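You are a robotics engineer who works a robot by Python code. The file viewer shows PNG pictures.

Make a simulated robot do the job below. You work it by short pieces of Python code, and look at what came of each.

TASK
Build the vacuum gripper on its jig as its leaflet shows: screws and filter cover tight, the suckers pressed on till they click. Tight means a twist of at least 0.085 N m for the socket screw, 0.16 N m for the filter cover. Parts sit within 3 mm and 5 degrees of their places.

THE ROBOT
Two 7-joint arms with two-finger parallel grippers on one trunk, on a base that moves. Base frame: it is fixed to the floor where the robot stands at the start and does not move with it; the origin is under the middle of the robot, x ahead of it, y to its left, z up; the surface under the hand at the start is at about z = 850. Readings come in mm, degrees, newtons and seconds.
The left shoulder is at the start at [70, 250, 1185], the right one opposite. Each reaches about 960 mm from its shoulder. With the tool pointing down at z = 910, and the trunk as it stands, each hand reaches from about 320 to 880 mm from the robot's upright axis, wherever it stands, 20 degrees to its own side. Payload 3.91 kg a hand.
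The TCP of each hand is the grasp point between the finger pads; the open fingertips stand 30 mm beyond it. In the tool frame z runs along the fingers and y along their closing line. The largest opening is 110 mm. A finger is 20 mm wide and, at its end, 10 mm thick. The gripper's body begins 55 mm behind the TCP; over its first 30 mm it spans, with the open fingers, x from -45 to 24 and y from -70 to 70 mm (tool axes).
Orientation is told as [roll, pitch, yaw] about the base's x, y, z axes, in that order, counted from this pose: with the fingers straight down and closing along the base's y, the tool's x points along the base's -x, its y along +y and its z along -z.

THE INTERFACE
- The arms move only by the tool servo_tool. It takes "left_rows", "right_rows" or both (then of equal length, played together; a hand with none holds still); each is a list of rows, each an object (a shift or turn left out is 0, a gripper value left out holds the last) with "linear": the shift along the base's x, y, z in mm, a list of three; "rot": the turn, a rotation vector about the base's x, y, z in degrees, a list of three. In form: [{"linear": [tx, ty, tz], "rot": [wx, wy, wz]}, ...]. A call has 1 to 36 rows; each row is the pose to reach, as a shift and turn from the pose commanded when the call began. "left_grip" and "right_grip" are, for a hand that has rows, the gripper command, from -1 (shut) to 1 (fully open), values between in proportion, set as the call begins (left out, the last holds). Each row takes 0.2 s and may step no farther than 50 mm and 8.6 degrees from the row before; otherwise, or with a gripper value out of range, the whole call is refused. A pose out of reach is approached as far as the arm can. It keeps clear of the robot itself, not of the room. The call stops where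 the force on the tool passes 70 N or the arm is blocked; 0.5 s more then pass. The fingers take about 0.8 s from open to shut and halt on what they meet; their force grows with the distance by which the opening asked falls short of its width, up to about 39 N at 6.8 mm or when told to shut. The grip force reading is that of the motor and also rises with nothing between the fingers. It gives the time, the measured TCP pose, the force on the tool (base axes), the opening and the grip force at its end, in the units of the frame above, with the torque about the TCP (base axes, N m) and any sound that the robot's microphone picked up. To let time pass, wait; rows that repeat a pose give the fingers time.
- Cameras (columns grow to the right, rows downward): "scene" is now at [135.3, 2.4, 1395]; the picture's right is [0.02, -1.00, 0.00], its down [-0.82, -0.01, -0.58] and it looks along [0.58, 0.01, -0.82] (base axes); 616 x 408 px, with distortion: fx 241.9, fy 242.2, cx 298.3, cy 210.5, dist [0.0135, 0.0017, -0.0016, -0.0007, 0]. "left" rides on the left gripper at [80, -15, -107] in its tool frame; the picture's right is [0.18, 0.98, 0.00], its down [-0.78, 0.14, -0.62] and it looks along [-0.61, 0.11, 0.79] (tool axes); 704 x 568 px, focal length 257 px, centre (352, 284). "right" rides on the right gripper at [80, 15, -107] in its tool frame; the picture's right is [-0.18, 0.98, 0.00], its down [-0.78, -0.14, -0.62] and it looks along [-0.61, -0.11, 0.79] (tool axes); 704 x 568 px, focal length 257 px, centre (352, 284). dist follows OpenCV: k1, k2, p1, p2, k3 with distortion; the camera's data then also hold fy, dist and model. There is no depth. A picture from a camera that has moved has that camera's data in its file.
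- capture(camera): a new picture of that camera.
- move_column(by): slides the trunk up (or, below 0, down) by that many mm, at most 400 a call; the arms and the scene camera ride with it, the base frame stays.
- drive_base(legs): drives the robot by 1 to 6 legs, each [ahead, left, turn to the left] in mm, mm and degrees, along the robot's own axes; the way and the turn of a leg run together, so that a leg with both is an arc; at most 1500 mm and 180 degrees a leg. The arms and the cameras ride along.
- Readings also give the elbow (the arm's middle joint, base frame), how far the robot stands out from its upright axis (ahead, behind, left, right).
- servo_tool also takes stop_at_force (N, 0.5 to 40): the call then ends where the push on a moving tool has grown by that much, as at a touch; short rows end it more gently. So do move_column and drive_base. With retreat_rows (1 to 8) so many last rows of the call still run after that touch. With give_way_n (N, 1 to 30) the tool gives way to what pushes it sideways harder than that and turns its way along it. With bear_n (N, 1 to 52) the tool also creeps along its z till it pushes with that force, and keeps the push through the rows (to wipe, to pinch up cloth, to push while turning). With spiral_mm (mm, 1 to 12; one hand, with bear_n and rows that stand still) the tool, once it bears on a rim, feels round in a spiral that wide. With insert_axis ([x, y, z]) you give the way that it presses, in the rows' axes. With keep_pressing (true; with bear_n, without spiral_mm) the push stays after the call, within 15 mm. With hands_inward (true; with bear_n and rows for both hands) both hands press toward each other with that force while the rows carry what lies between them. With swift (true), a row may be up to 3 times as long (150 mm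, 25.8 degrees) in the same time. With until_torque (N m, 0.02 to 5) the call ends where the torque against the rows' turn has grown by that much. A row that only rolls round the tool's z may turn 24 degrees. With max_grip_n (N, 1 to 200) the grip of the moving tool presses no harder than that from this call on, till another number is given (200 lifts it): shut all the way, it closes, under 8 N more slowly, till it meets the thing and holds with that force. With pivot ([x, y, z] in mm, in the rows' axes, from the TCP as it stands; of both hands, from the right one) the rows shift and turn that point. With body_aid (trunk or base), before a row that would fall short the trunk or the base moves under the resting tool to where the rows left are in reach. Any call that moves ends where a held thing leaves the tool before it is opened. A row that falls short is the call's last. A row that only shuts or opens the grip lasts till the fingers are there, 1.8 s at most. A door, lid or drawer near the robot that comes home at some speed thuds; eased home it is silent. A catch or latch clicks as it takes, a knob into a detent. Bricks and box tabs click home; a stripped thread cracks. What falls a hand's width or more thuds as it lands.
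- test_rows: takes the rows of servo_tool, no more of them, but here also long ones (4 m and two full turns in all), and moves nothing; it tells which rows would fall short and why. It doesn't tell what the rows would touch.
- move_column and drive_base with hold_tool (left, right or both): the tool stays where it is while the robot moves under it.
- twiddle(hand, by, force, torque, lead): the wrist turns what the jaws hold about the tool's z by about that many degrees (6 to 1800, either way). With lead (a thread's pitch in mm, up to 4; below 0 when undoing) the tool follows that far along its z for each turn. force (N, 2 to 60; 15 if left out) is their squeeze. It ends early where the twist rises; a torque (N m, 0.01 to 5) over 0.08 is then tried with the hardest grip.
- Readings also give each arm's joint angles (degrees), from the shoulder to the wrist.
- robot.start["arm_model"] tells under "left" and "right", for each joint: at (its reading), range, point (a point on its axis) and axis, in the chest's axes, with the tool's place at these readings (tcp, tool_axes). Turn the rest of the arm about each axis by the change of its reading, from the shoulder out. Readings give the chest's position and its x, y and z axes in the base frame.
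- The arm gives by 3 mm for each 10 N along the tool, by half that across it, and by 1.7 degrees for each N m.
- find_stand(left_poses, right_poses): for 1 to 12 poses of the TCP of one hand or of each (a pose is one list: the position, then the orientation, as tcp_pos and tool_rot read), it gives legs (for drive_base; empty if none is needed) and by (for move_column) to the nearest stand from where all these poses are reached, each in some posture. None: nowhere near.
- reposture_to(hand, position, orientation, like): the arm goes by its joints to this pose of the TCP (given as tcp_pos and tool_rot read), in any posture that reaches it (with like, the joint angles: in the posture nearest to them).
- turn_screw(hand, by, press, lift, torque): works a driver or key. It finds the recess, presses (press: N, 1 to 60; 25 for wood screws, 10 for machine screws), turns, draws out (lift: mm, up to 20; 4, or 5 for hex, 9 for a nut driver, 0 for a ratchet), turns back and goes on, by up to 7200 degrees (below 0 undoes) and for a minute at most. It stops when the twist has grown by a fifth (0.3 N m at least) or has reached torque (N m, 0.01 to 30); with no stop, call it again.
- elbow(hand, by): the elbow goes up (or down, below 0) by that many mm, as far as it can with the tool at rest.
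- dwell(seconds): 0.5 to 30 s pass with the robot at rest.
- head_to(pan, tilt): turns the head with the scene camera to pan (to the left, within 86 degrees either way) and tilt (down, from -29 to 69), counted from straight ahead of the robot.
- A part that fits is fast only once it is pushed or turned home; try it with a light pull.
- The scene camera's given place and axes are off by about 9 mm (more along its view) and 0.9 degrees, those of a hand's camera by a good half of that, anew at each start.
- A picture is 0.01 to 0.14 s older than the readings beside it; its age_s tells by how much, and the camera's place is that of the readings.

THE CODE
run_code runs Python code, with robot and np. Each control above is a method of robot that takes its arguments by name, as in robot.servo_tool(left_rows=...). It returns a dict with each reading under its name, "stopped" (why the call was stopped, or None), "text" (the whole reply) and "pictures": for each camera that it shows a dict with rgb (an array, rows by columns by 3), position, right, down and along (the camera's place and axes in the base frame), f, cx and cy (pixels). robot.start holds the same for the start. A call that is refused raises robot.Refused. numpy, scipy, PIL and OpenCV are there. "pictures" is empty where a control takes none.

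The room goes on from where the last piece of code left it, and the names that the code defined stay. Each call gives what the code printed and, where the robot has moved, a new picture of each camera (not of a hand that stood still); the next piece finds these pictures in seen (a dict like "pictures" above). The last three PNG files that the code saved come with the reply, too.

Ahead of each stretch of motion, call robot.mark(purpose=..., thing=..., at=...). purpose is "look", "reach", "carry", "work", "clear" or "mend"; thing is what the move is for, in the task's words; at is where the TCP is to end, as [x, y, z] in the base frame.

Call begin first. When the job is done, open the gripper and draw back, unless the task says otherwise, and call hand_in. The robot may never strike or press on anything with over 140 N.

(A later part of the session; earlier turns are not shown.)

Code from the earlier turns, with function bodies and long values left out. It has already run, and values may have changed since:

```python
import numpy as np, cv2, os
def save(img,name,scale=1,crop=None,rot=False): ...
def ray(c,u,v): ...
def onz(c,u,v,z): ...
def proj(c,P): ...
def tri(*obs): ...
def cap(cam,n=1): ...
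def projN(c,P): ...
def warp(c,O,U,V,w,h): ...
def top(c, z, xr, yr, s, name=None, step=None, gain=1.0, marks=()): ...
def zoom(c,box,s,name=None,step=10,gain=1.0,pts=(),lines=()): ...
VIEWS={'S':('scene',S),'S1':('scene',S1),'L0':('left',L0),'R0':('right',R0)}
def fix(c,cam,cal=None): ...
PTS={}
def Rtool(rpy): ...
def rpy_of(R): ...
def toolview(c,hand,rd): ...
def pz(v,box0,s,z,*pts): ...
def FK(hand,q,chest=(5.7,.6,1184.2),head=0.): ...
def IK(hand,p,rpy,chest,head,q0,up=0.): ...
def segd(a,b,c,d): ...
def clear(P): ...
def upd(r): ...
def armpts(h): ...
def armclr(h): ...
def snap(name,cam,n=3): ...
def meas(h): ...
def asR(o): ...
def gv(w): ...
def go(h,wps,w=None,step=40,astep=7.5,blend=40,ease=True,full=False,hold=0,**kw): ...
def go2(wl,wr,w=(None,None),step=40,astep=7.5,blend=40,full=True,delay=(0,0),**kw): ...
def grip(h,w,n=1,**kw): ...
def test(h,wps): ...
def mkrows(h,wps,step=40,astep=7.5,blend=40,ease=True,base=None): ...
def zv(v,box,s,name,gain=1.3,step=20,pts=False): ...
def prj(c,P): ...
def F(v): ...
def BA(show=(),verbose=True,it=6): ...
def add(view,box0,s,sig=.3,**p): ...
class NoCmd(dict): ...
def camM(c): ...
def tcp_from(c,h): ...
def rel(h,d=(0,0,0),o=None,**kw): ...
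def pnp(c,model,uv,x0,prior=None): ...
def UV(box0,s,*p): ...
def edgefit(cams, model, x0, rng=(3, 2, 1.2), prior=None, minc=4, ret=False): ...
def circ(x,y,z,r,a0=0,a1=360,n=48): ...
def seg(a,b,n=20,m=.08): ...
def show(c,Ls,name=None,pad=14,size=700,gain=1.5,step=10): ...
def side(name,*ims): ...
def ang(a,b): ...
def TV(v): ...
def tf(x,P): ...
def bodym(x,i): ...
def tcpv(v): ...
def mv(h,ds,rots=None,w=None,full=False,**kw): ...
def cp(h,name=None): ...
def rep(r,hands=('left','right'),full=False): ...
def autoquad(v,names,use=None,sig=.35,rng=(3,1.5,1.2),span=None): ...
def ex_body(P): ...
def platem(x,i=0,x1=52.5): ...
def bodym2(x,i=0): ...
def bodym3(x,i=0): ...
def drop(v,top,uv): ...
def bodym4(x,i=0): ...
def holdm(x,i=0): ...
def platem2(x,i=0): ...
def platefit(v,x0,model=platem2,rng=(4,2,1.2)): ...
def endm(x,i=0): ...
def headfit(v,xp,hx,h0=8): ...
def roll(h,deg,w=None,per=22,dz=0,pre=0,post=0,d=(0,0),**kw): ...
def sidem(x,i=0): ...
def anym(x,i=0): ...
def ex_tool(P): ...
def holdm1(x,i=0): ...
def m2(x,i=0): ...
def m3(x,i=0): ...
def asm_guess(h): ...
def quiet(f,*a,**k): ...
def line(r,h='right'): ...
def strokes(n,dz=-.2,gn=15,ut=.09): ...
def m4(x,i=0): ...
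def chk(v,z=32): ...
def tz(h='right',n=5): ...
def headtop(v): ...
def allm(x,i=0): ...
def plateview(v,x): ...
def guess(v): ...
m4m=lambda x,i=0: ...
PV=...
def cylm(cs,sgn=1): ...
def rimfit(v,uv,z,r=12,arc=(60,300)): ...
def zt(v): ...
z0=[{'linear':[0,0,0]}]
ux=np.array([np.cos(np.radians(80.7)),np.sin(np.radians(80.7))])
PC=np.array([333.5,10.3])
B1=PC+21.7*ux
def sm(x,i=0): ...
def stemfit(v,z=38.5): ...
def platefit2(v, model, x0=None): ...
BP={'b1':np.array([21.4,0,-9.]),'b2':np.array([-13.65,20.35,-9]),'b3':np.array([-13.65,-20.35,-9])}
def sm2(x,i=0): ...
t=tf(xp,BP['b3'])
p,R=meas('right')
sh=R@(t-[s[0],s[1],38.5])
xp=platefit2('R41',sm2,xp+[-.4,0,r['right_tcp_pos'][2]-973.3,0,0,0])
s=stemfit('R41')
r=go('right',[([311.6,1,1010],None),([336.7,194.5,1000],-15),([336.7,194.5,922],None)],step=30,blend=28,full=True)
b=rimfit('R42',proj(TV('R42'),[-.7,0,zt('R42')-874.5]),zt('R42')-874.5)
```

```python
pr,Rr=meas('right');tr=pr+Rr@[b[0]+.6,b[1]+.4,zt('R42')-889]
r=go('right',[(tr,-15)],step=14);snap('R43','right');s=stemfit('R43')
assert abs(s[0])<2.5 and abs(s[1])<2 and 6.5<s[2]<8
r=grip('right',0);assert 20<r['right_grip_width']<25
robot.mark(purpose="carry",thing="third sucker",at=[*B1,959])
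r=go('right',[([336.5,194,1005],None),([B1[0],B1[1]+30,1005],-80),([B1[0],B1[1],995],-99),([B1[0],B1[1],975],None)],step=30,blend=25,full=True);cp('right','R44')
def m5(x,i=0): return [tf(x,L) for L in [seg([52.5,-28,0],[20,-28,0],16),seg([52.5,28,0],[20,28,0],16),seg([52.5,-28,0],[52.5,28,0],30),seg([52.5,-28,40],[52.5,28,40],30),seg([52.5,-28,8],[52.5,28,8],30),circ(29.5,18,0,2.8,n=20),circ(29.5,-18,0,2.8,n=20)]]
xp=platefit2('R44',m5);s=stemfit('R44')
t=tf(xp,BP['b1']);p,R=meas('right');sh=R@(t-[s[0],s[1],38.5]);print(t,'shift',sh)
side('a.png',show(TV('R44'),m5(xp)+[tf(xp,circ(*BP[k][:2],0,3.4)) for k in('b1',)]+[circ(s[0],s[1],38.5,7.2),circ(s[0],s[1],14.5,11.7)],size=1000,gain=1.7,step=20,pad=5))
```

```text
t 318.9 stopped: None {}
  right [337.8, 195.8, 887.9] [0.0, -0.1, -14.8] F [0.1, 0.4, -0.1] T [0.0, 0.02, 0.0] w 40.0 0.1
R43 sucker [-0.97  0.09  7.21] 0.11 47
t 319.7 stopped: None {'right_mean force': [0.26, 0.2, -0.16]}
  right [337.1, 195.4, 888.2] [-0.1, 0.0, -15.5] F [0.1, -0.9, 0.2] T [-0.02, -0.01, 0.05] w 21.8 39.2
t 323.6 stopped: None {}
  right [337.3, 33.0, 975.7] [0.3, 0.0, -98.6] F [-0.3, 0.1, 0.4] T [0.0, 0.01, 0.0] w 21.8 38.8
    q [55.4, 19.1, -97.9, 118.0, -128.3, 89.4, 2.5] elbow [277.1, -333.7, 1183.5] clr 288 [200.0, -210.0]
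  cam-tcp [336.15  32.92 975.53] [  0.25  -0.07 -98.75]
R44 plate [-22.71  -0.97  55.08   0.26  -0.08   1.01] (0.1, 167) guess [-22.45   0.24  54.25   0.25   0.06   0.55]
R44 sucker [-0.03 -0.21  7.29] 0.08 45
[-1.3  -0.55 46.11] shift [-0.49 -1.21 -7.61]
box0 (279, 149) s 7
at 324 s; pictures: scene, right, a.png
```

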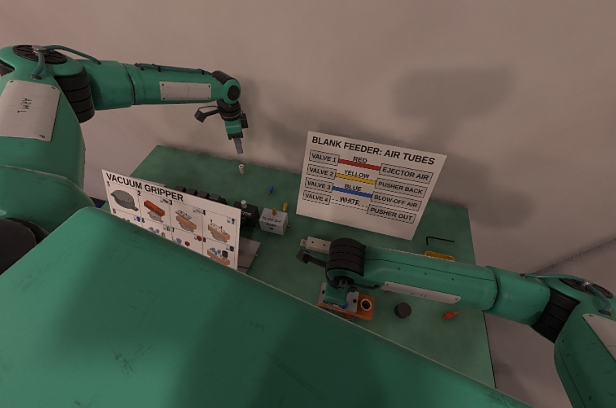

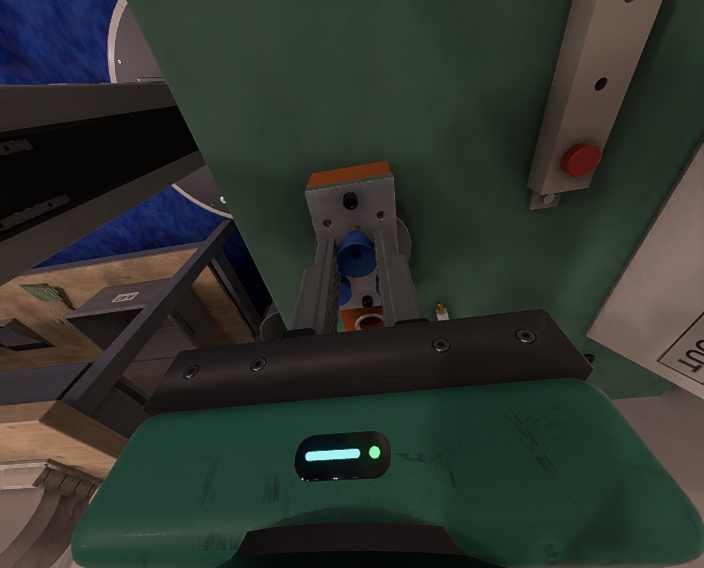

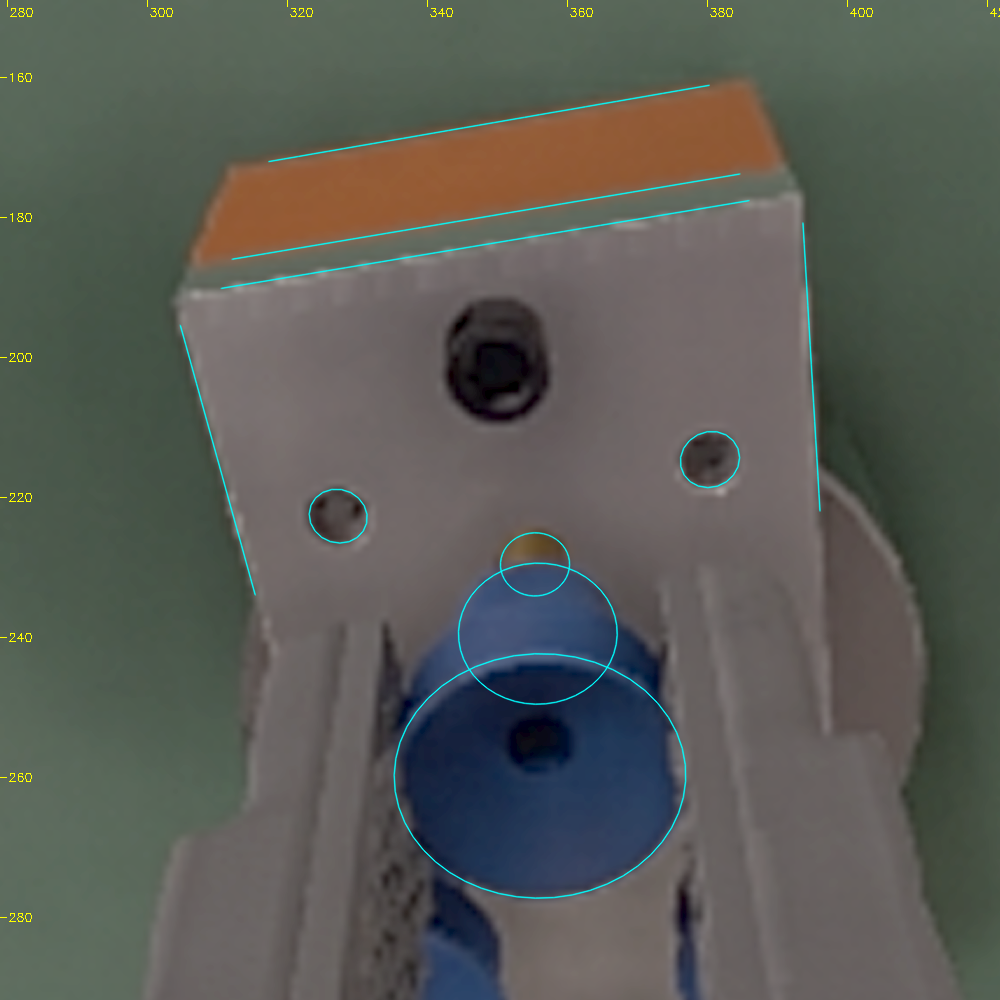

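```python
robot.mark(purpose="work",thing="third sucker",at=[336.6,31.8,959])
r=mv('right',[(-.4,-1.0,-z) for z in [2,4,6]+list(np.arange(7.5,25.6,1.5))],stop_at_force=18);snap('R45','right')
xp=platefit2('R45',m5,xp+[1.1,.3,r['right_tcp_pos'][2]-975.6,0,0,0]);s=stemfit('R45');print(tf(xp,BP['b1']*[1,1,0]))
if r.get('heard'):
    u=.7+.3*max(0,r['right_ft_force'][2]);r=mv('right',[(0,0,u),(0,0,u),(0,0,u)])
# the wall behind the filter
print('bench edge',[onz(F('L17'),*q,850.5) for q in((630,5),(440,196),(318,314))])
zv('L17',(300,0,704,330),3,'a.png',gain=2.0)
zv('R1',(130,60,420,330),4,'b.png',gain=1.8)
```

```text
t 327.3 stopped: stopped in row 16 (right hand): the force on the tool changed by as much as was asked; the commanded pose now lies on the row's line, as far along as the tool got {'heard': 'snap'}
  right [337.5, 32.0, 959.9] [0.3, 0.1, -98.6] F [-1.3, 1.2, -0.2] T [0.06, -0.01, 0.0] w 21.8 38.9
R45 plate [-21.94  -0.65  39.02   0.25  -0.13   0.97] (0.1, 168) guess [-21.61  -0.67  39.38   0.26  -0.08   1.01]
R45 sucker [-0.11 -0.11  7.2 ] 0.05 47
[-0.54 -0.29 39.06]
t 328.0 stopped: None {'right_mean force': [1.16, 1.85, -1.04]}
  right [337.4, 32.0, 959.9] [0.3, 0.1, -98.6] F [0.9, 2.2, -0.9] T [0.05, -0.05, 0.03] w 21.8 38.9
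bench edge [array([915.55, 610.24, 850.5 ]), array([889.93, 418.83, 850.5 ]), array([851.51, 175.81, 850.5 ])]
at 328 s; pictures: scene, right, a.png, b.png
```

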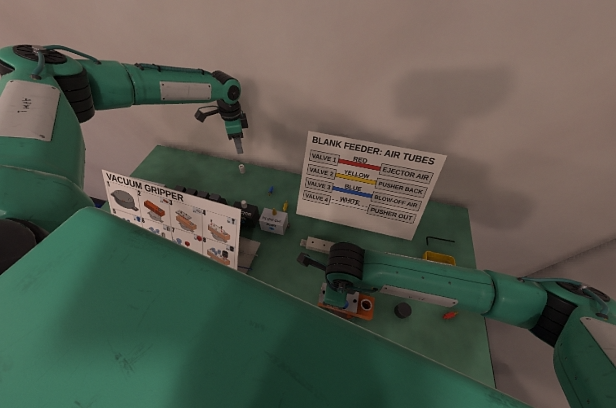

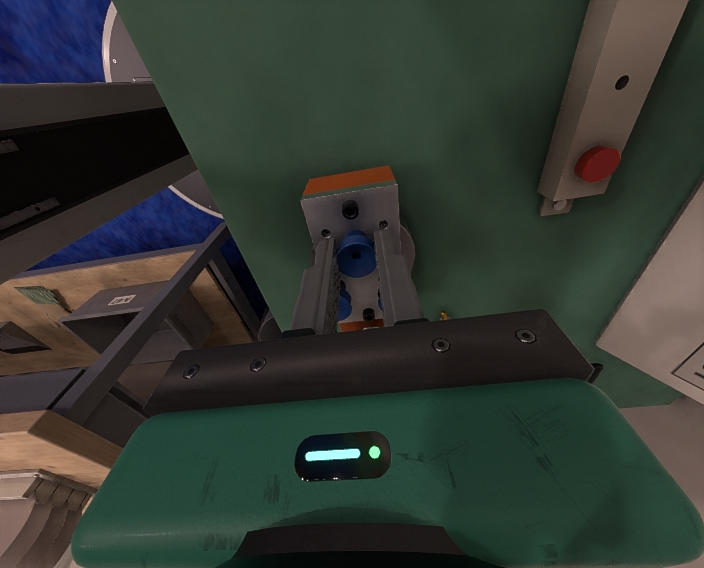

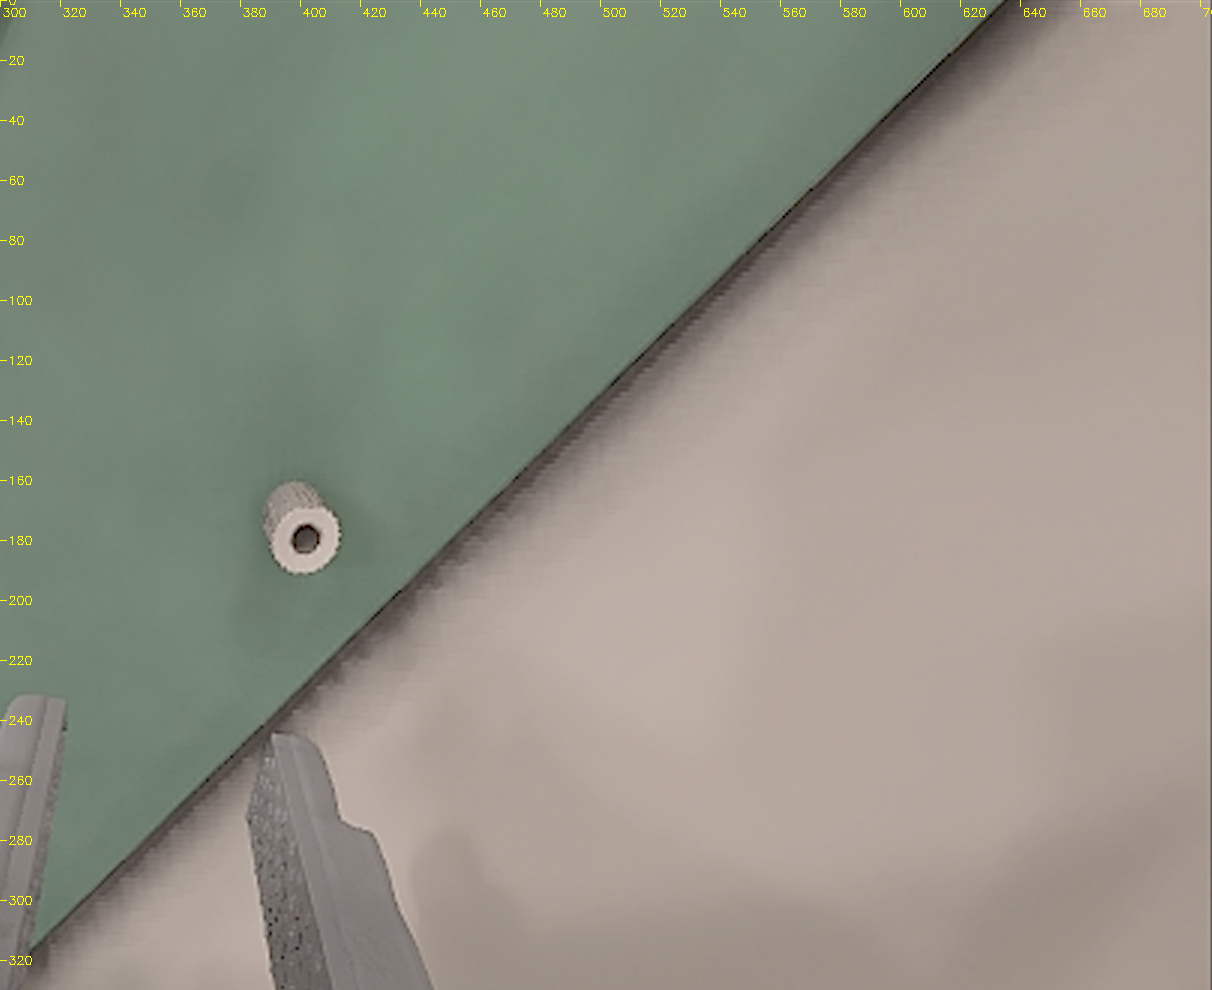

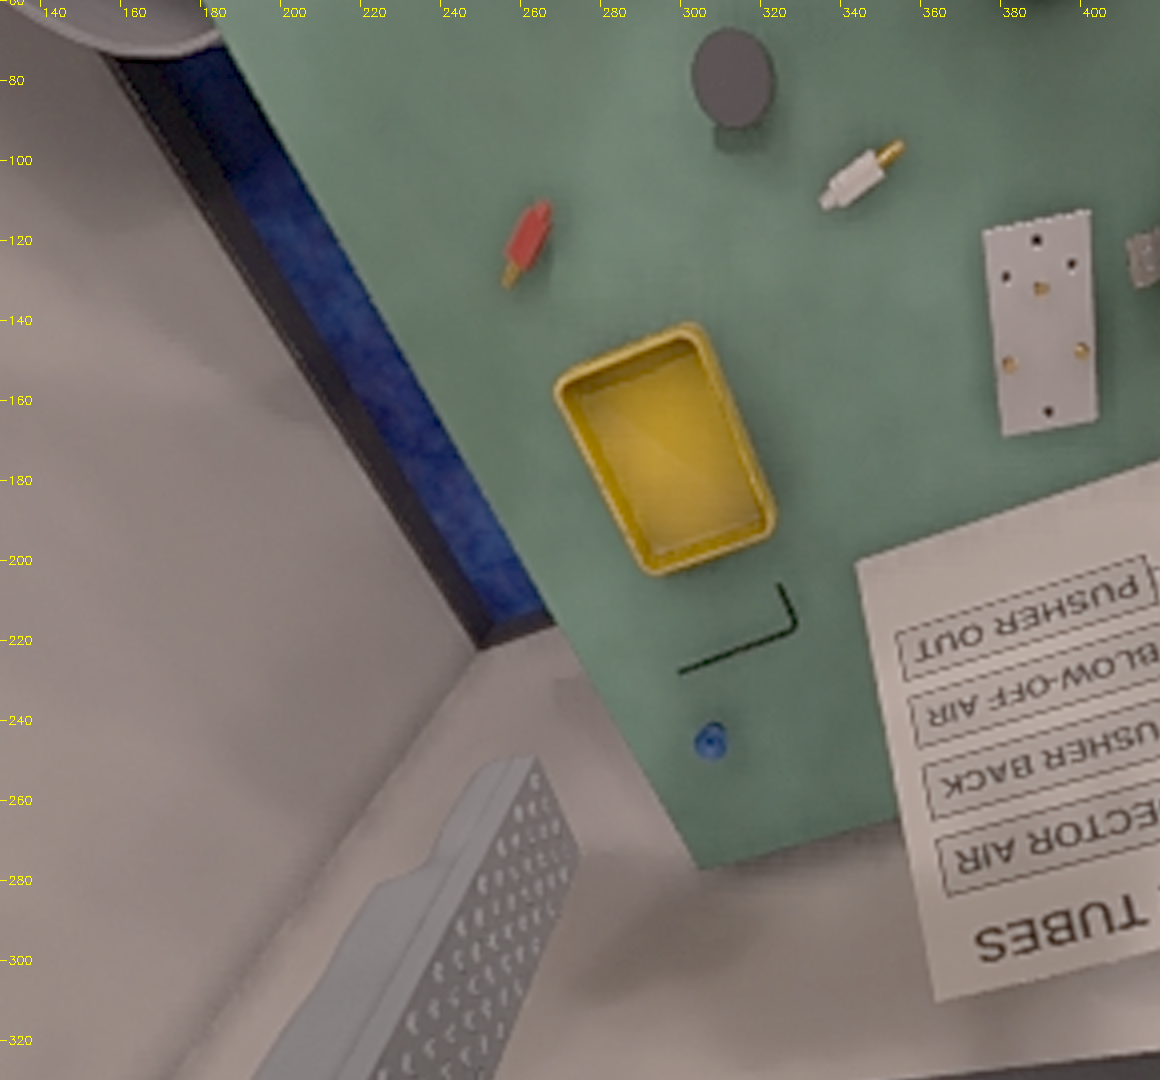

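```python
nrm=np.array([np.cos(np.radians(-9)),np.sin(np.radians(-9)),0])
print('wall foot',[(onz(F(v),*q,0)@nrm).round(0) for v,q in(('R1',(260,214.3)),('L1',(660,173)))],'skirting top',[(onz(F(v),*q,100)@nrm).round(0) for v,q in(('R1',(259,219.6)),('L1',(660,180)))],'bench edge',onz(F('L17'),300+400/3,590/3,850.5)@nrm,'filter',PTS['filtTop']@nrm)
cs=[F(v) for v in('L2','L3','L4','L17','R0')]
xf=edgefit(cs,lambda x,i:[circ(*x[:3],x[3]),circ(*x[:3],x[4],n=24)],[*PTS['filtTop'],10,4.3],rng=(2,1.2,1.2));print(xf)
cs=[PV['L14'],PV['R35'],PV['R18'],plateview('R41',np.array([-21.28,12.71,38.92,.35,.62,90.56]))]
xr=edgefit(cs,lambda x,i:[circ(*x[:3],x[3]),circ(*x[:3],x[4])],[-75.8,0,-1.5,14.9,11.3],rng=(2,1.2,1.2));print(xr)
test('left',[([830.1,415,1010],-9),([830.1,415,902],None)])
side('a.png',show(PV['R18'],[circ(*xr[0][:2],z,11) for z in(-1.5,8,16,24)],size=700,gain=2.2),show(F('L3'),[circ(*xf[0][:3],xf[0][3]),circ(*xf[0][:2],850.5,xf[0][3])],size=700,gain=1.5))
```

```text
wall foot [np.float64(815.0), np.float64(809.0)] skirting top [np.float64(813.0), np.float64(820.0)] bench edge 808.1157128209941 filter 754.9821626861963
(array([830.32, 415.14, 883.41,  10.83,   4.97]), 0.3, 332)
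(array([-75.55,   0.19,  -0.48,  15.09,  11.22]), 0.26, 379)
12 every row is in reach
box0 (291, 150) s 8
box0 (451, 226) s 8
at 328 s; pictures: scene, a.png
```

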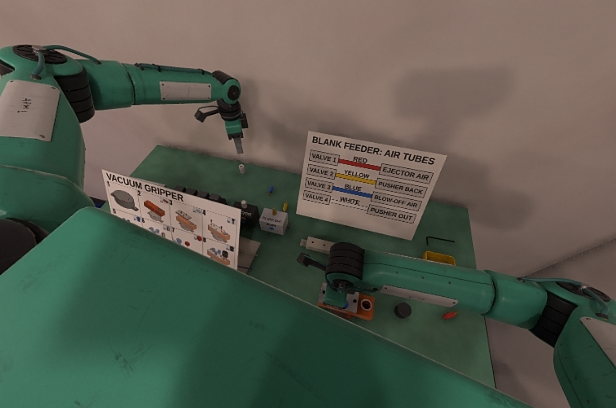

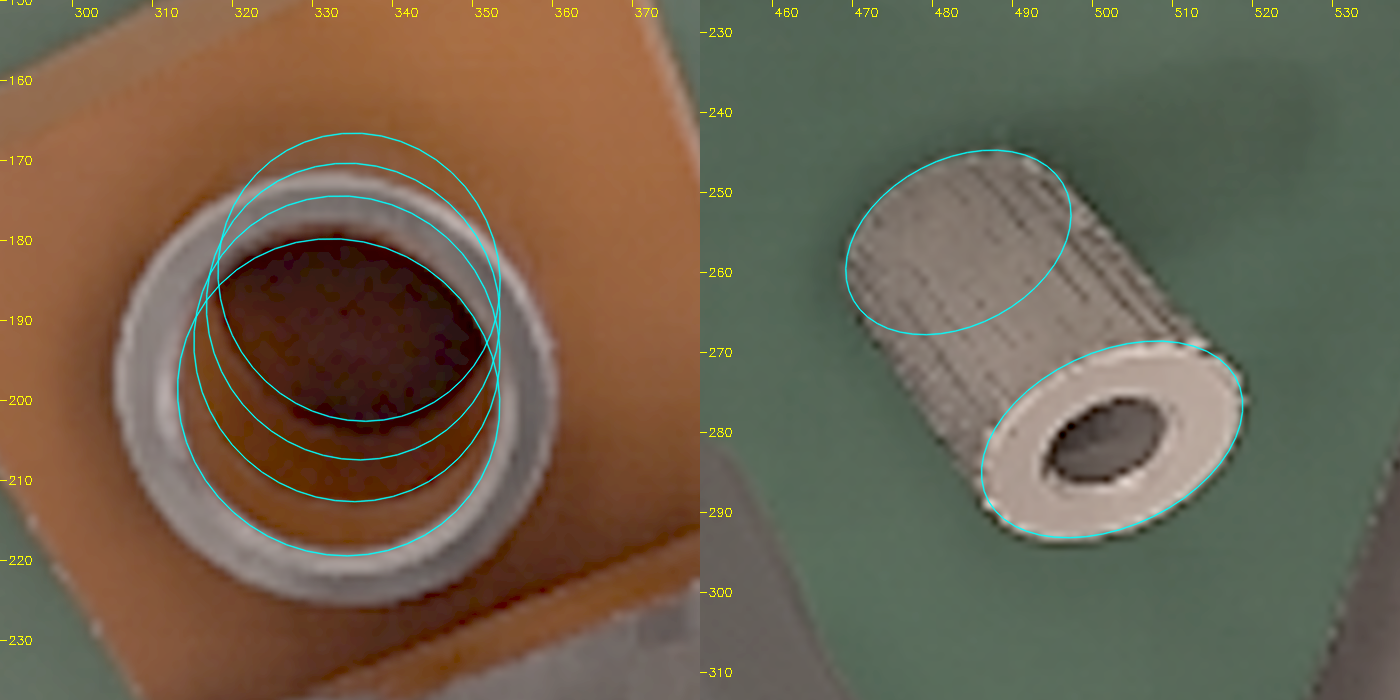

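```python
r=mv('right',[(0,0,.8)]*3)
assert r['right_mean force'][2]<-1.8
robot.mark(purpose="clear",thing="third sucker",at=[337,32,1005])
r=grip('right',38)
Rf=Rtool([0,-8,-9]);FT=np.array([830.3,415.1,883.4]);tf_=FT-Rf@[-.6,-.3,22];print(tf_)
robot.mark(purpose="reach",thing="filter and red plug",at=tf_.round(1).tolist())
r=go2([([788,398,1010],[0,-8,-12]),(tf_+[-5,1,70],[0,-8,-9]),(tf_+[-1,0,24],None)],[([337,32,1005],None),([506,11,990],-99),([506,11,920],None)],step=28,blend=25)
cp('left','L18');cp('right','R46')
side('a.png',zv('L18',(300,190,400,290),8,None,gain=1.6),zv('R46',(305,190,405,290),8,None,gain=1.6))
```

```text
t 328.7 stopped: None {'right_mean force': [-0.68, 2.34, -3.69]}
  right [337.5, 31.9, 960.0] [0.3, 0.1, -98.6] F [-0.6, 2.9, -3.5] T [0.1, -0.04, 0.02] w 21.8 39.2
t 330.1 stopped: None {'right_mean force': [-0.44, 0.98, -0.59]}
  right [338.0, 30.4, 960.0] [0.2, 0.0, -98.6] F [-1.0, -0.4, 0.0] T [0.03, 0.01, 0.03] w 37.8 0.0
[826.74 415.97 905.1 ]
t 333.3 stopped: None {}
  left [825.2, 416.7, 926.9] [0.0, -8.0, -9.0] F [-0.4, -0.8, 0.6] T [0.0, 0.01, 0.01] w 38.2 0.0
    q [73.8, 48.1, -110.7, 56.5, 96.4, -48.9, 18.3] elbow [500.7, 532.4, 1316.9] clr 164 [190.0, -160.0]
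  right [504.6, 10.7, 919.3] [0.0, 0.0, -99.1] F [-0.1, -0.5, -0.1] T [0.01, 0.02, 0.02] w 37.8 0.2
    q [58.2, 12.4, -93.7, 86.9, -121.2, 78.6, -19.8] elbow [311.8, -295.4, 1193.1] clr 263 [220.0, -160.0]
  cam-tcp [824.76 417.17 926.14] [-0.03 -7.98 -8.86]
  cam-tcp [504.62  12.52 920.66] [  0.1  -0.2 -99.2]
at 333 s; pictures: scene, right, left, a.png
```

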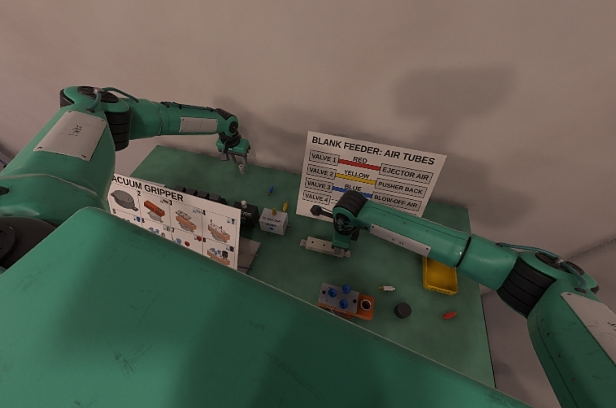

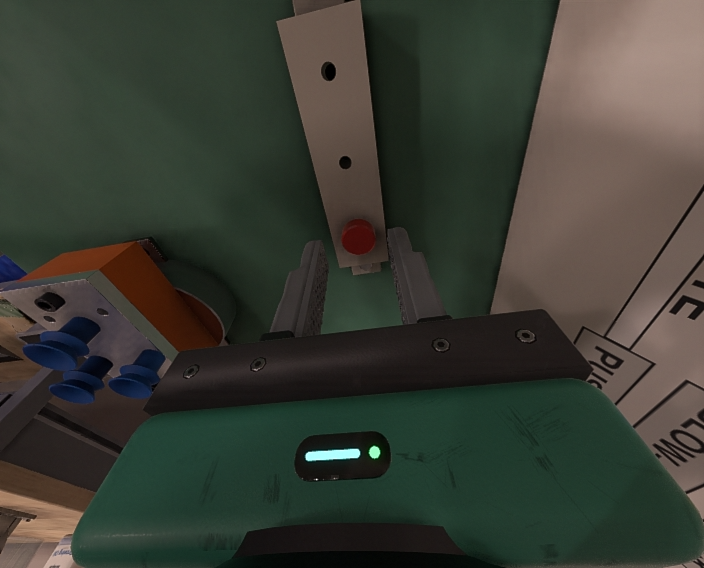

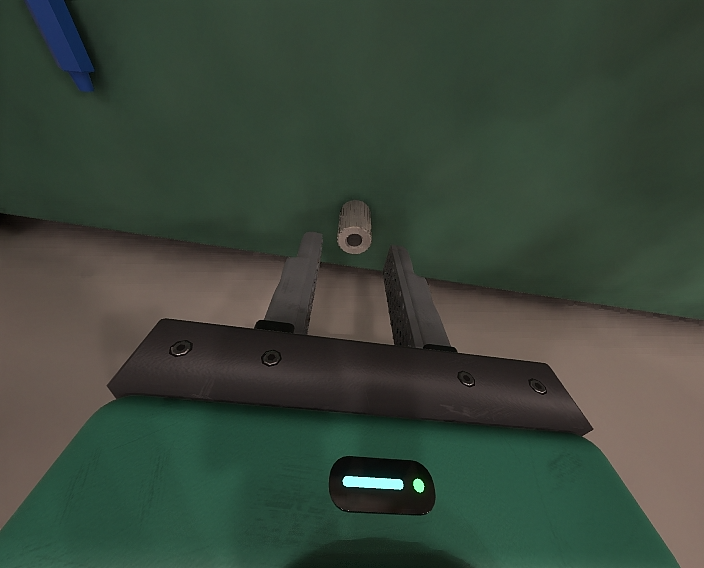

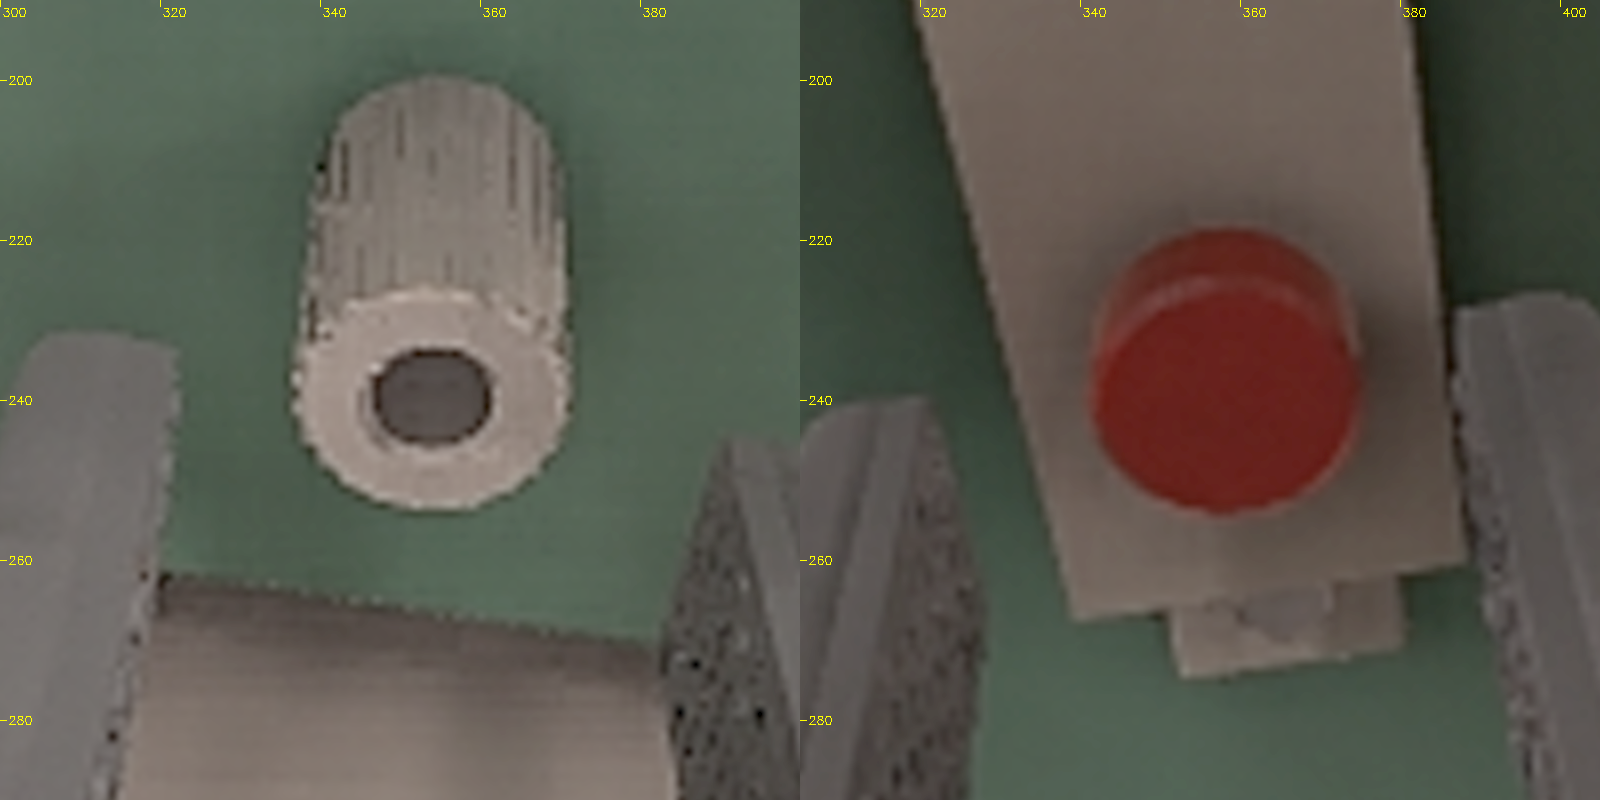

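```python
def LV(v):
    # view with the origin at the TCP and the base's axes
    h=VIEWS[v][0];R=tcp_from(VIEWS[v][1],h)[1];c=TV(v);d=dict(c);d['position']=R@c['position']
    for k in('right','down','along'):d[k]=R@c[k]
    return d
def cylfit(v,top,r,H,rin=None,zprior=.6,far=(95,265),near=(-80,80)):
    c=LV(v);a=np.degrees(np.arctan2(c['position'][1]-top[1],c['position'][0]-top[0]))
    m=lambda x,i=0:[circ(*x[:3],x[3],a+far[0],a+far[1],30),circ(x[0],x[1],x[2]-x[4],x[3],a+near[0],a+near[1],30)]+([circ(*x[:3],rin,n=24)] if rin else [])
    x,e,n=edgefit([c],m,[*top,r,H],rng=(3,1.5,1.2),prior=[5,5,zprior,.6,1]);print(v,'cyl',x,e,n);return x,m(x)
a,ma=cylfit('L18',onz(LV('L18'),354,239.7,883.4-zt('L18')),10.8,33,4.8)
b,mb=cylfit('R46',onz(LV('R46'),358.2,239.6,880.7-zt('R46')),10.6,8.5)
pl,Rl=meas('left');pr,Rr=meas('right')
tl=pl+a[:3]-Rf@[-.6,-.3,22];tr=pr+b[:3]-Rr@[-.6,-.3,0];tr[2]=pr[2]-(zt('R46')-903.6);print(tl,tr)
r=go2([(tl,[0,-8,-9])],[(tr,-99)],step=9)
cp('left','L19');cp('right','R47')
a,ma=cylfit('L19',Rf@[-.6,-.3,22],10.8,33,4.8);b,mb=cylfit('R47',[-.4,-.5,880.7-zt('R47')],10.6,8.5)
side('a.png',show(LV('L19'),ma),show(LV('R47'),mb))
```

```text
L18 cyl [  5.49  -1.05 -42.86  10.8   32.02] 0.14 89
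R46 cyl [  0.9   -1.21 -39.27  10.53   9.14] 0.13 65
[827.13 416.52 905.74] [505.89  10.03 902.92]
t 334.6 stopped: None {}
  left [827.8, 415.5, 907.9] [0.0, -8.1, -9.0] F [0.1, 0.5, 0.1] T [0.02, -0.02, -0.05] w 38.2 0.0
    q [71.2, 46.0, -109.5, 52.6, 97.4, -47.8, 16.2] elbow [508.5, 524.8, 1303.5] clr 155 [180.0, -160.0]
  right [506.2, 10.3, 905.1] [0.0, 0.0, -99.1] F [0.7, -0.6, -0.9] T [0.0, 0.01, 0.0] w 37.8 0.0
    q [57.3, 11.8, -94.3, 84.7, -121.9, 77.0, -20.8] elbow [306.0, -293.9, 1187.6] clr 262 [220.0, -160.0]
  cam-tcp [827.93 417.36 906.51] [ 0.03 -8.14 -8.85]
  cam-tcp [505.    12.06 904.58] [ -0.01   0.02 -99.2 ]
L19 cyl [  1.53  -0.58 -21.37  10.66  31.57] 0.15 87
R47 cyl [ -1.21  -0.77 -24.12  10.78   8.58] 0.17 65
box0 (304, 190) s 7
box0 (319, 214) s 10
at 335 s; pictures: scene, right, left, a.png
```

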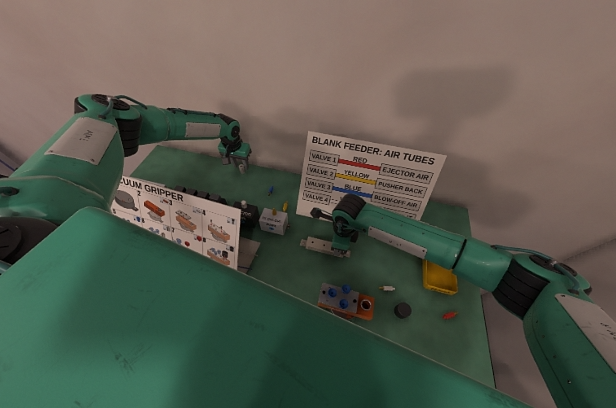

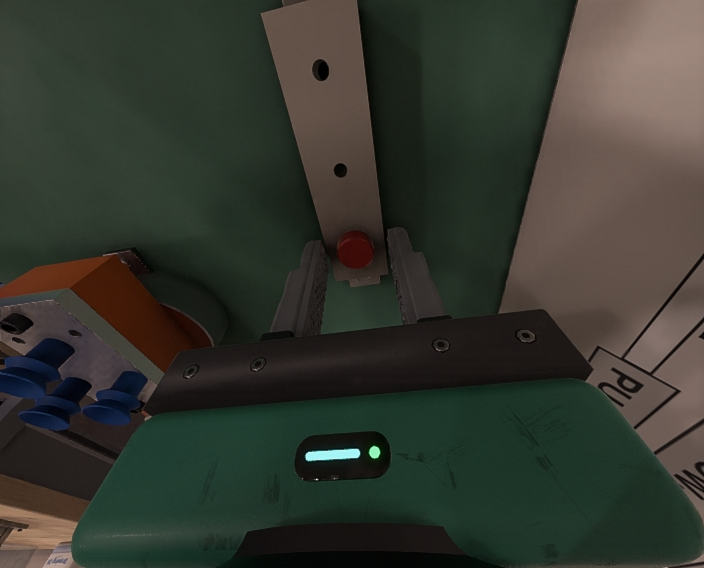

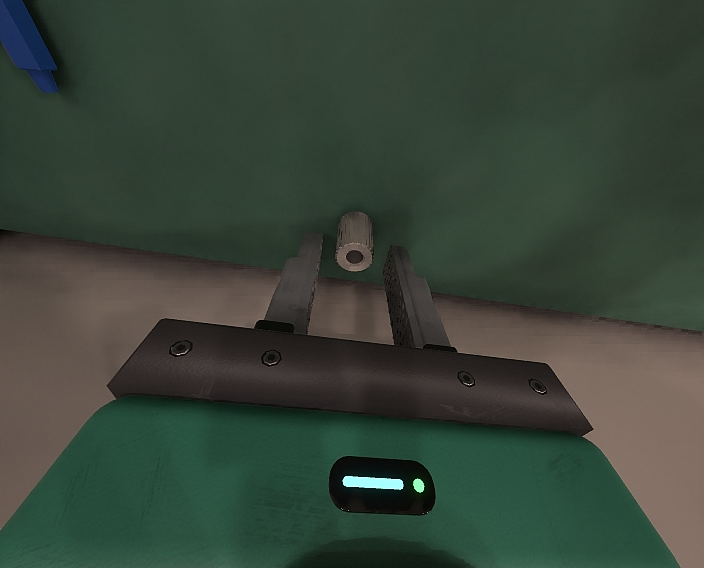

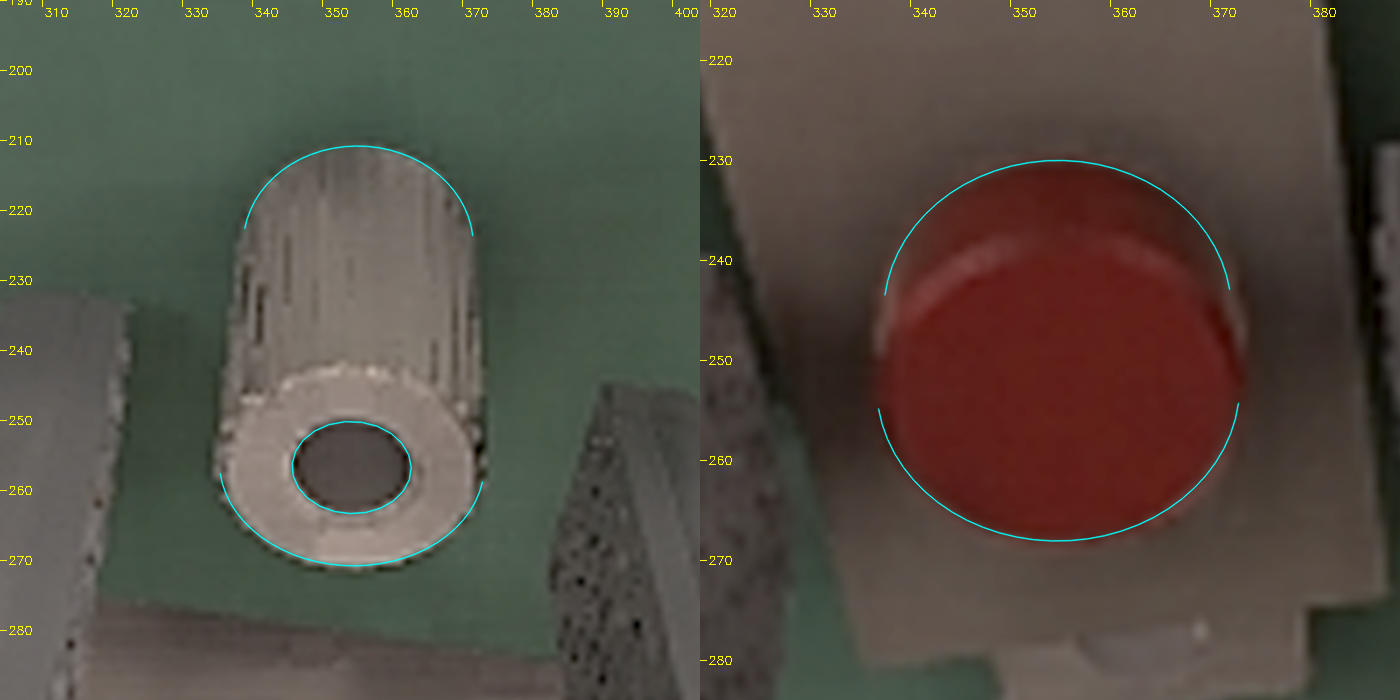

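```python
r=rep(robot.servo_tool(left_rows=z0,right_rows=z0,left_grip=-1,right_grip=-1,max_grip_n=24))
snap('L20','left');snap('R48','right')
assert 18<r['left_grip_width']<24 and 18<r['right_grip_width']<24
a,ma=cylfit('L20',[2.8,-.7,-23],10.8,32,4.8,zprior=.1,far=(130,230));ftool=meas('left')[1].T@a[:3];print(ftool)
PORT=PC-75.7*ux;Rp_=Rtool([0,-8,-99]);tp=np.array([*PORT,921.5+32])-Rp_@ftool;print(PORT,tp)
robot.mark(purpose="carry",thing="filter",at=(tp-[0,0,22]).round(1).tolist())
r=go2([([826,416,960],None),([770,385,1040],None),([630,220,1055],[0,-8,-40]),([450,40,1045],[0,-8,-80]),(tp+[0,0,60],Rp_),(tp+[0,0,12],None)],[([506,10.5,990],None),([450,-300,1000],-99)],step=34,blend=35)
cp('left','L21');cp('right','R49')
side('a.png',zv('L21',(300,170,410,290),7,None,gain=1.6),zv('R49',(305,170,415,290),7,None,gain=1.6))
```

```text
t 335.6 stopped: None {'left_mean force': [0.27, -0.37, 0.15], 'right_mean force': [-0.19, 0.17, -0.09]}
  left [827.4, 415.8, 907.5] [-0.2, -7.8, -8.9] F [0.3, -0.1, 1.0] T [-0.03, -0.02, 0.03] w 20.1 20.7
  right [506.2, 10.4, 905.3] [-0.2, -0.2, -99.1] F [-0.2, 0.2, -0.4] T [-0.01, 0.0, 0.03] w 20.7 21.1
L20 cyl [  3.03  -0.69 -22.98  10.92  32.04] 0.16 87
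[ 0.05 -0.13 23.19]
[321.27 -64.4 ] [321.89 -61.29 976.47]
t 341.9 stopped: None {}
  left [322.4, -61.8, 988.1] [0.2, -8.1, -98.8] F [-0.2, -0.3, -0.8] T [-0.03, -0.01, 0.0] w 20.1 20.6
    q [79.2, 3.8, -117.6, 111.3, 62.9, -62.0, 35.5] elbow [538.4, 230.1, 1318.4] clr 210 [190.0, -200.0]
  right [449.7, -299.1, 999.2] [0.3, 0.1, -99.1] F [-0.3, 0.0, 0.0] T [0.01, 0.03, 0.02] w 20.7 21.6
    q [64.0, 51.8, -88.1, 103.0, -110.5, 75.5, -45.0] elbow [143.4, -493.3, 1287.9] clr 280 [250.0, -130.0]
  cam-tcp [324.69 -59.35 987.23] [  0.2   -8.12 -98.72]
  cam-tcp [ 449.28 -298.6   999.41] [  0.3    0.16 -99.14]
at 342 s; pictures: scene, right, left, a.png
```

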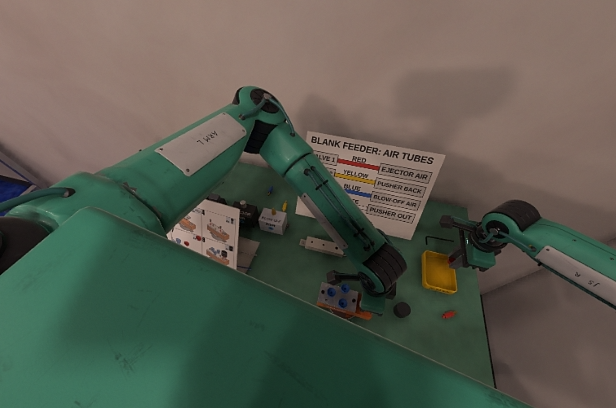

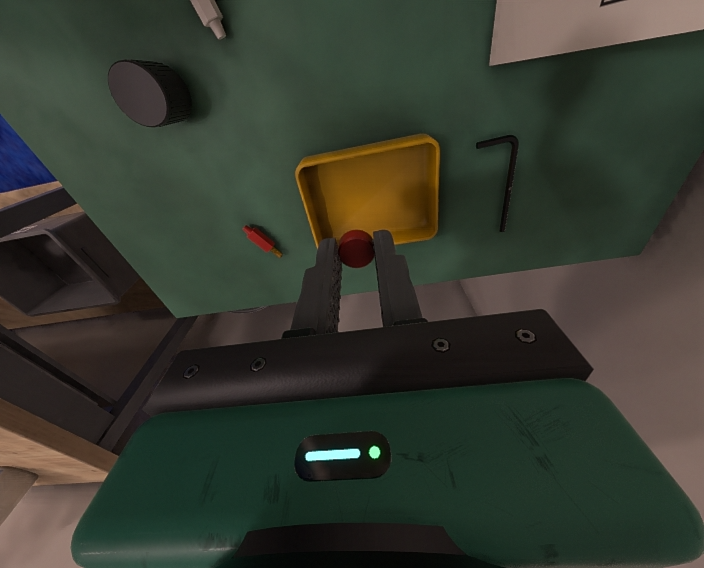

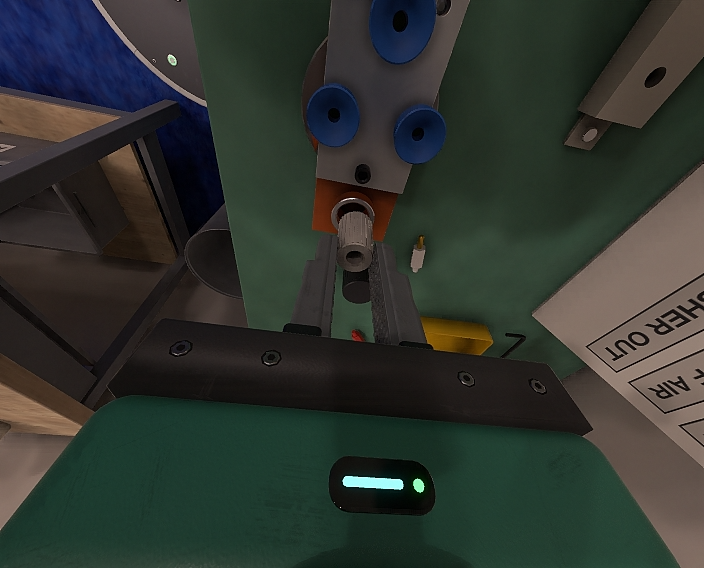

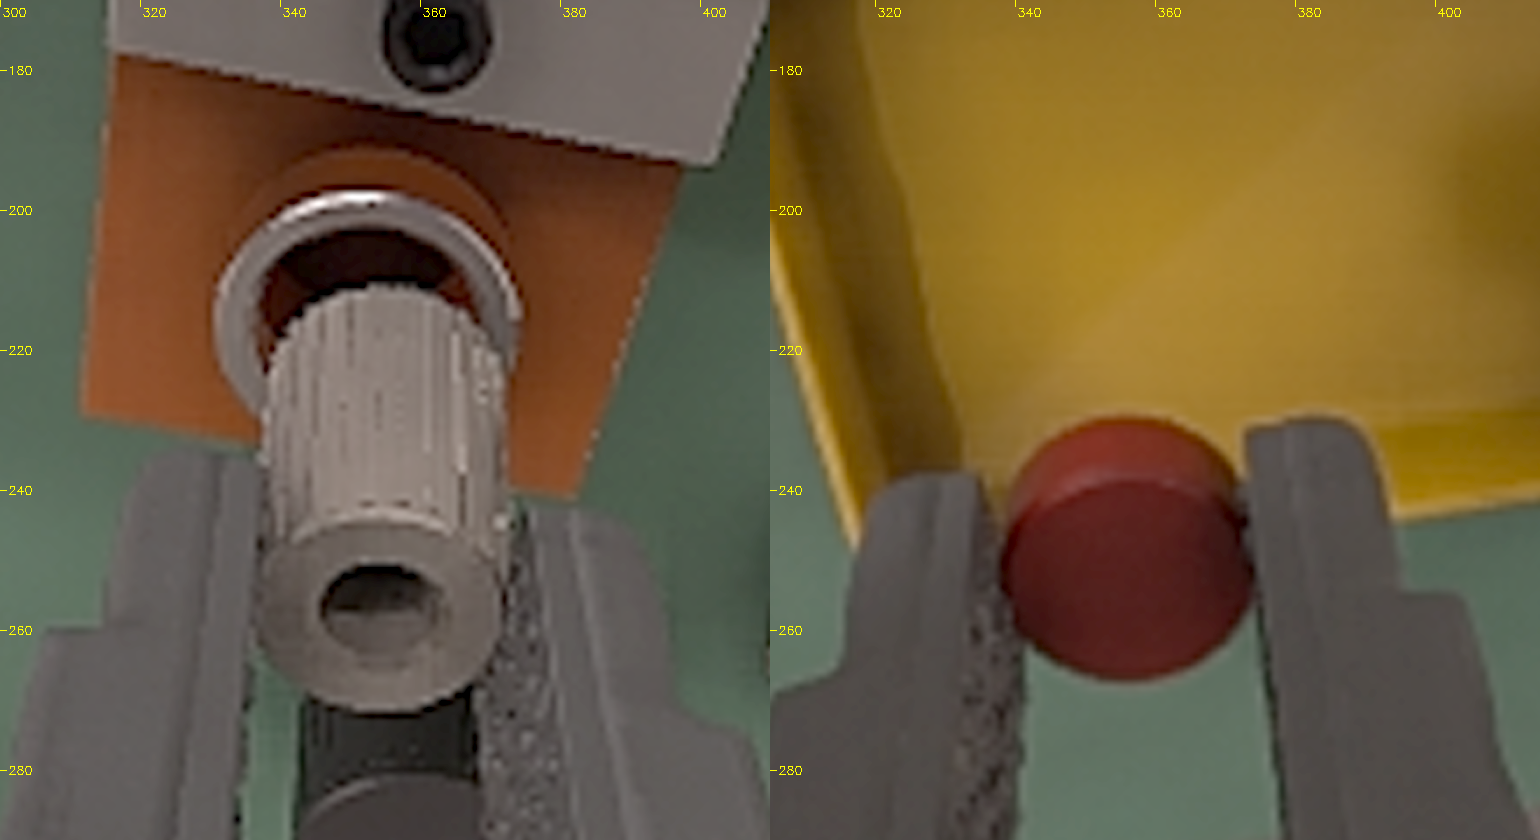

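```python
def portm(x,i=0): return [tf(x,L) for L in [seg([-52.5,-28,0],[-52.5,28,0],30),seg([-52.5,-28,0],[-35,-28,0],10),seg([-52.5,28,0],[-35,28,0],10),seg([-97.5,-28,8],[-58,-28,8]),seg([-97.5,28,8],[-58,28,8]),seg([-97.5,-28,8],[-97.5,-18,8],8),seg([-97.5,28,8],[-97.5,22,8],5),circ(-75.6,0,-.7,15,-85,85,24),circ(-75.6,0,-.7,11.25,-60,60,20)]]
def pfit(v,x0=None,model=portm):
    g=guess(v) if x0 is None else x0
    x,e,n=edgefit([TV(v)],model,g,rng=(5,2.5,1.2),prior=[4,4,1,.06,.06,1]);print(v,'asm',x,e,n);return x
xp=pfit('L21');R=tcp_from(VIEWS['L21'][1],'left')[1];t=R@tf(xp,np.array([-75.6,0,-.7]));print('port',t)
a,ma=cylfit('L21',R@ftool,10.8,32,4.8,zprior=.1,far=(130,230));print('shift',t-a[:3]+[0,0,a[4]])
side('a.png',show(TV('L21'),portm(xp)),show(LV('L21'),ma))
```

```text
L21 asm [79.68 -0.99 56.17  0.32  9.05  0.83] 0.15 153
port [ -2.52  -4.32 -67.39]
L21 cyl [ -0.53  -3.09 -22.95  11.05  31.93] 0.14 89
shift [ -1.99  -1.22 -12.52]
box0 (291, 126) s 5
box0 (305, 191) s 7
at 342 s; pictures: a.png
```

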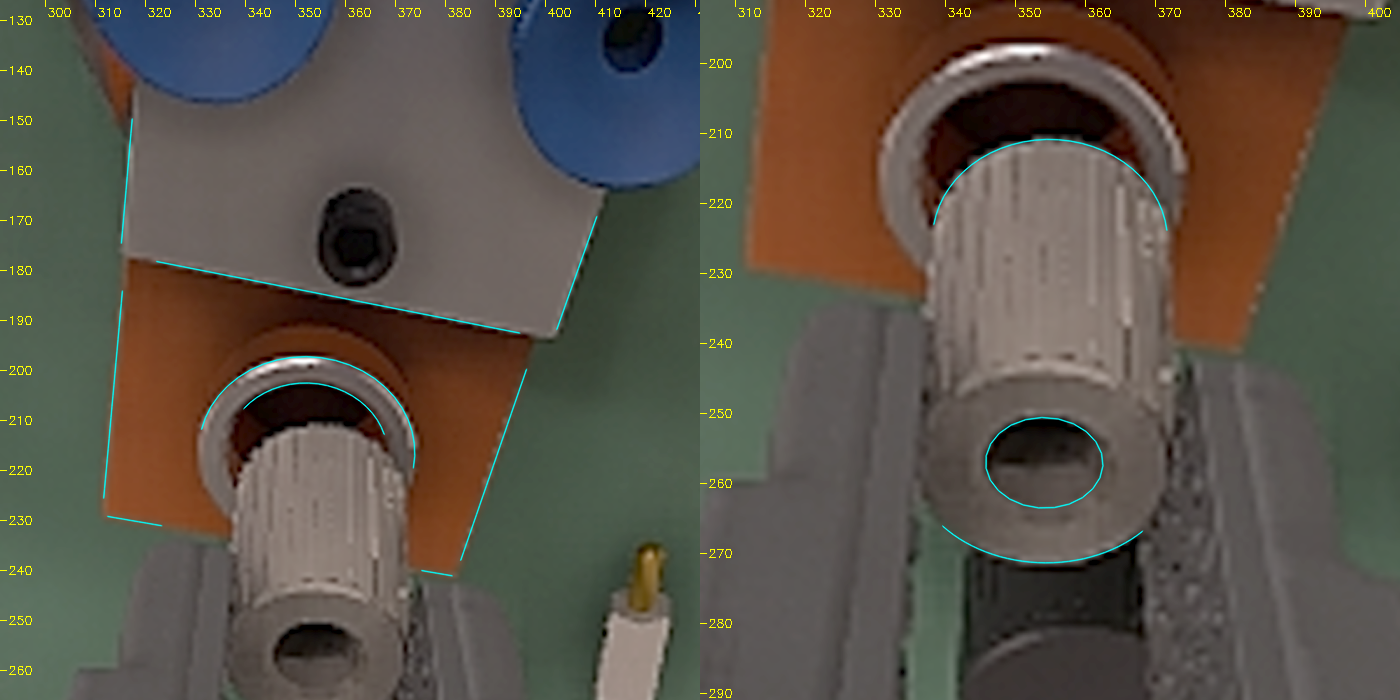

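```python
r=mv('left',[(-.8,-.5,-2.5),(-1.9,-1.1,-6.5),(-1.9,-1.1,-9.5)]);cp('left','L22')
xp=pfit('L22',xp+np.r_[R.T@[1.9,1.1,9.5],0,-.9,0]);R=tcp_from(VIEWS['L22'][1],'left')[1];t=R@tf(xp,np.array([-75.6,0,-.7]))
a,ma=cylfit('L22',R@ftool,10.8,32,4.8,zprior=.1,far=(130,230));sh=t-a[:3]+[0,0,a[4]];print('shift',sh)
zv('L22',(300,170,410,290),7,'a.png',gain=1.6)
```

```text
t 342.8 stopped: None {}
  left [321.4, -62.0, 977.6] [0.3, -8.0, -98.9] F [-0.6, 0.0, -0.2] T [-0.02, 0.01, 0.01] w 20.1 20.9
  cam-tcp [321.72 -63.1  978.68] [  0.27  -8.02 -98.8 ]
L22 asm [79.76  1.17 47.15  0.35  9.1   0.86] 0.16 150
L22 cyl [ -0.45  -3.02 -22.95  11.05  31.98] 0.15 89
shift [ 0.29 -0.18 -3.62]
at 343 s; pictures: scene, left, a.png
```

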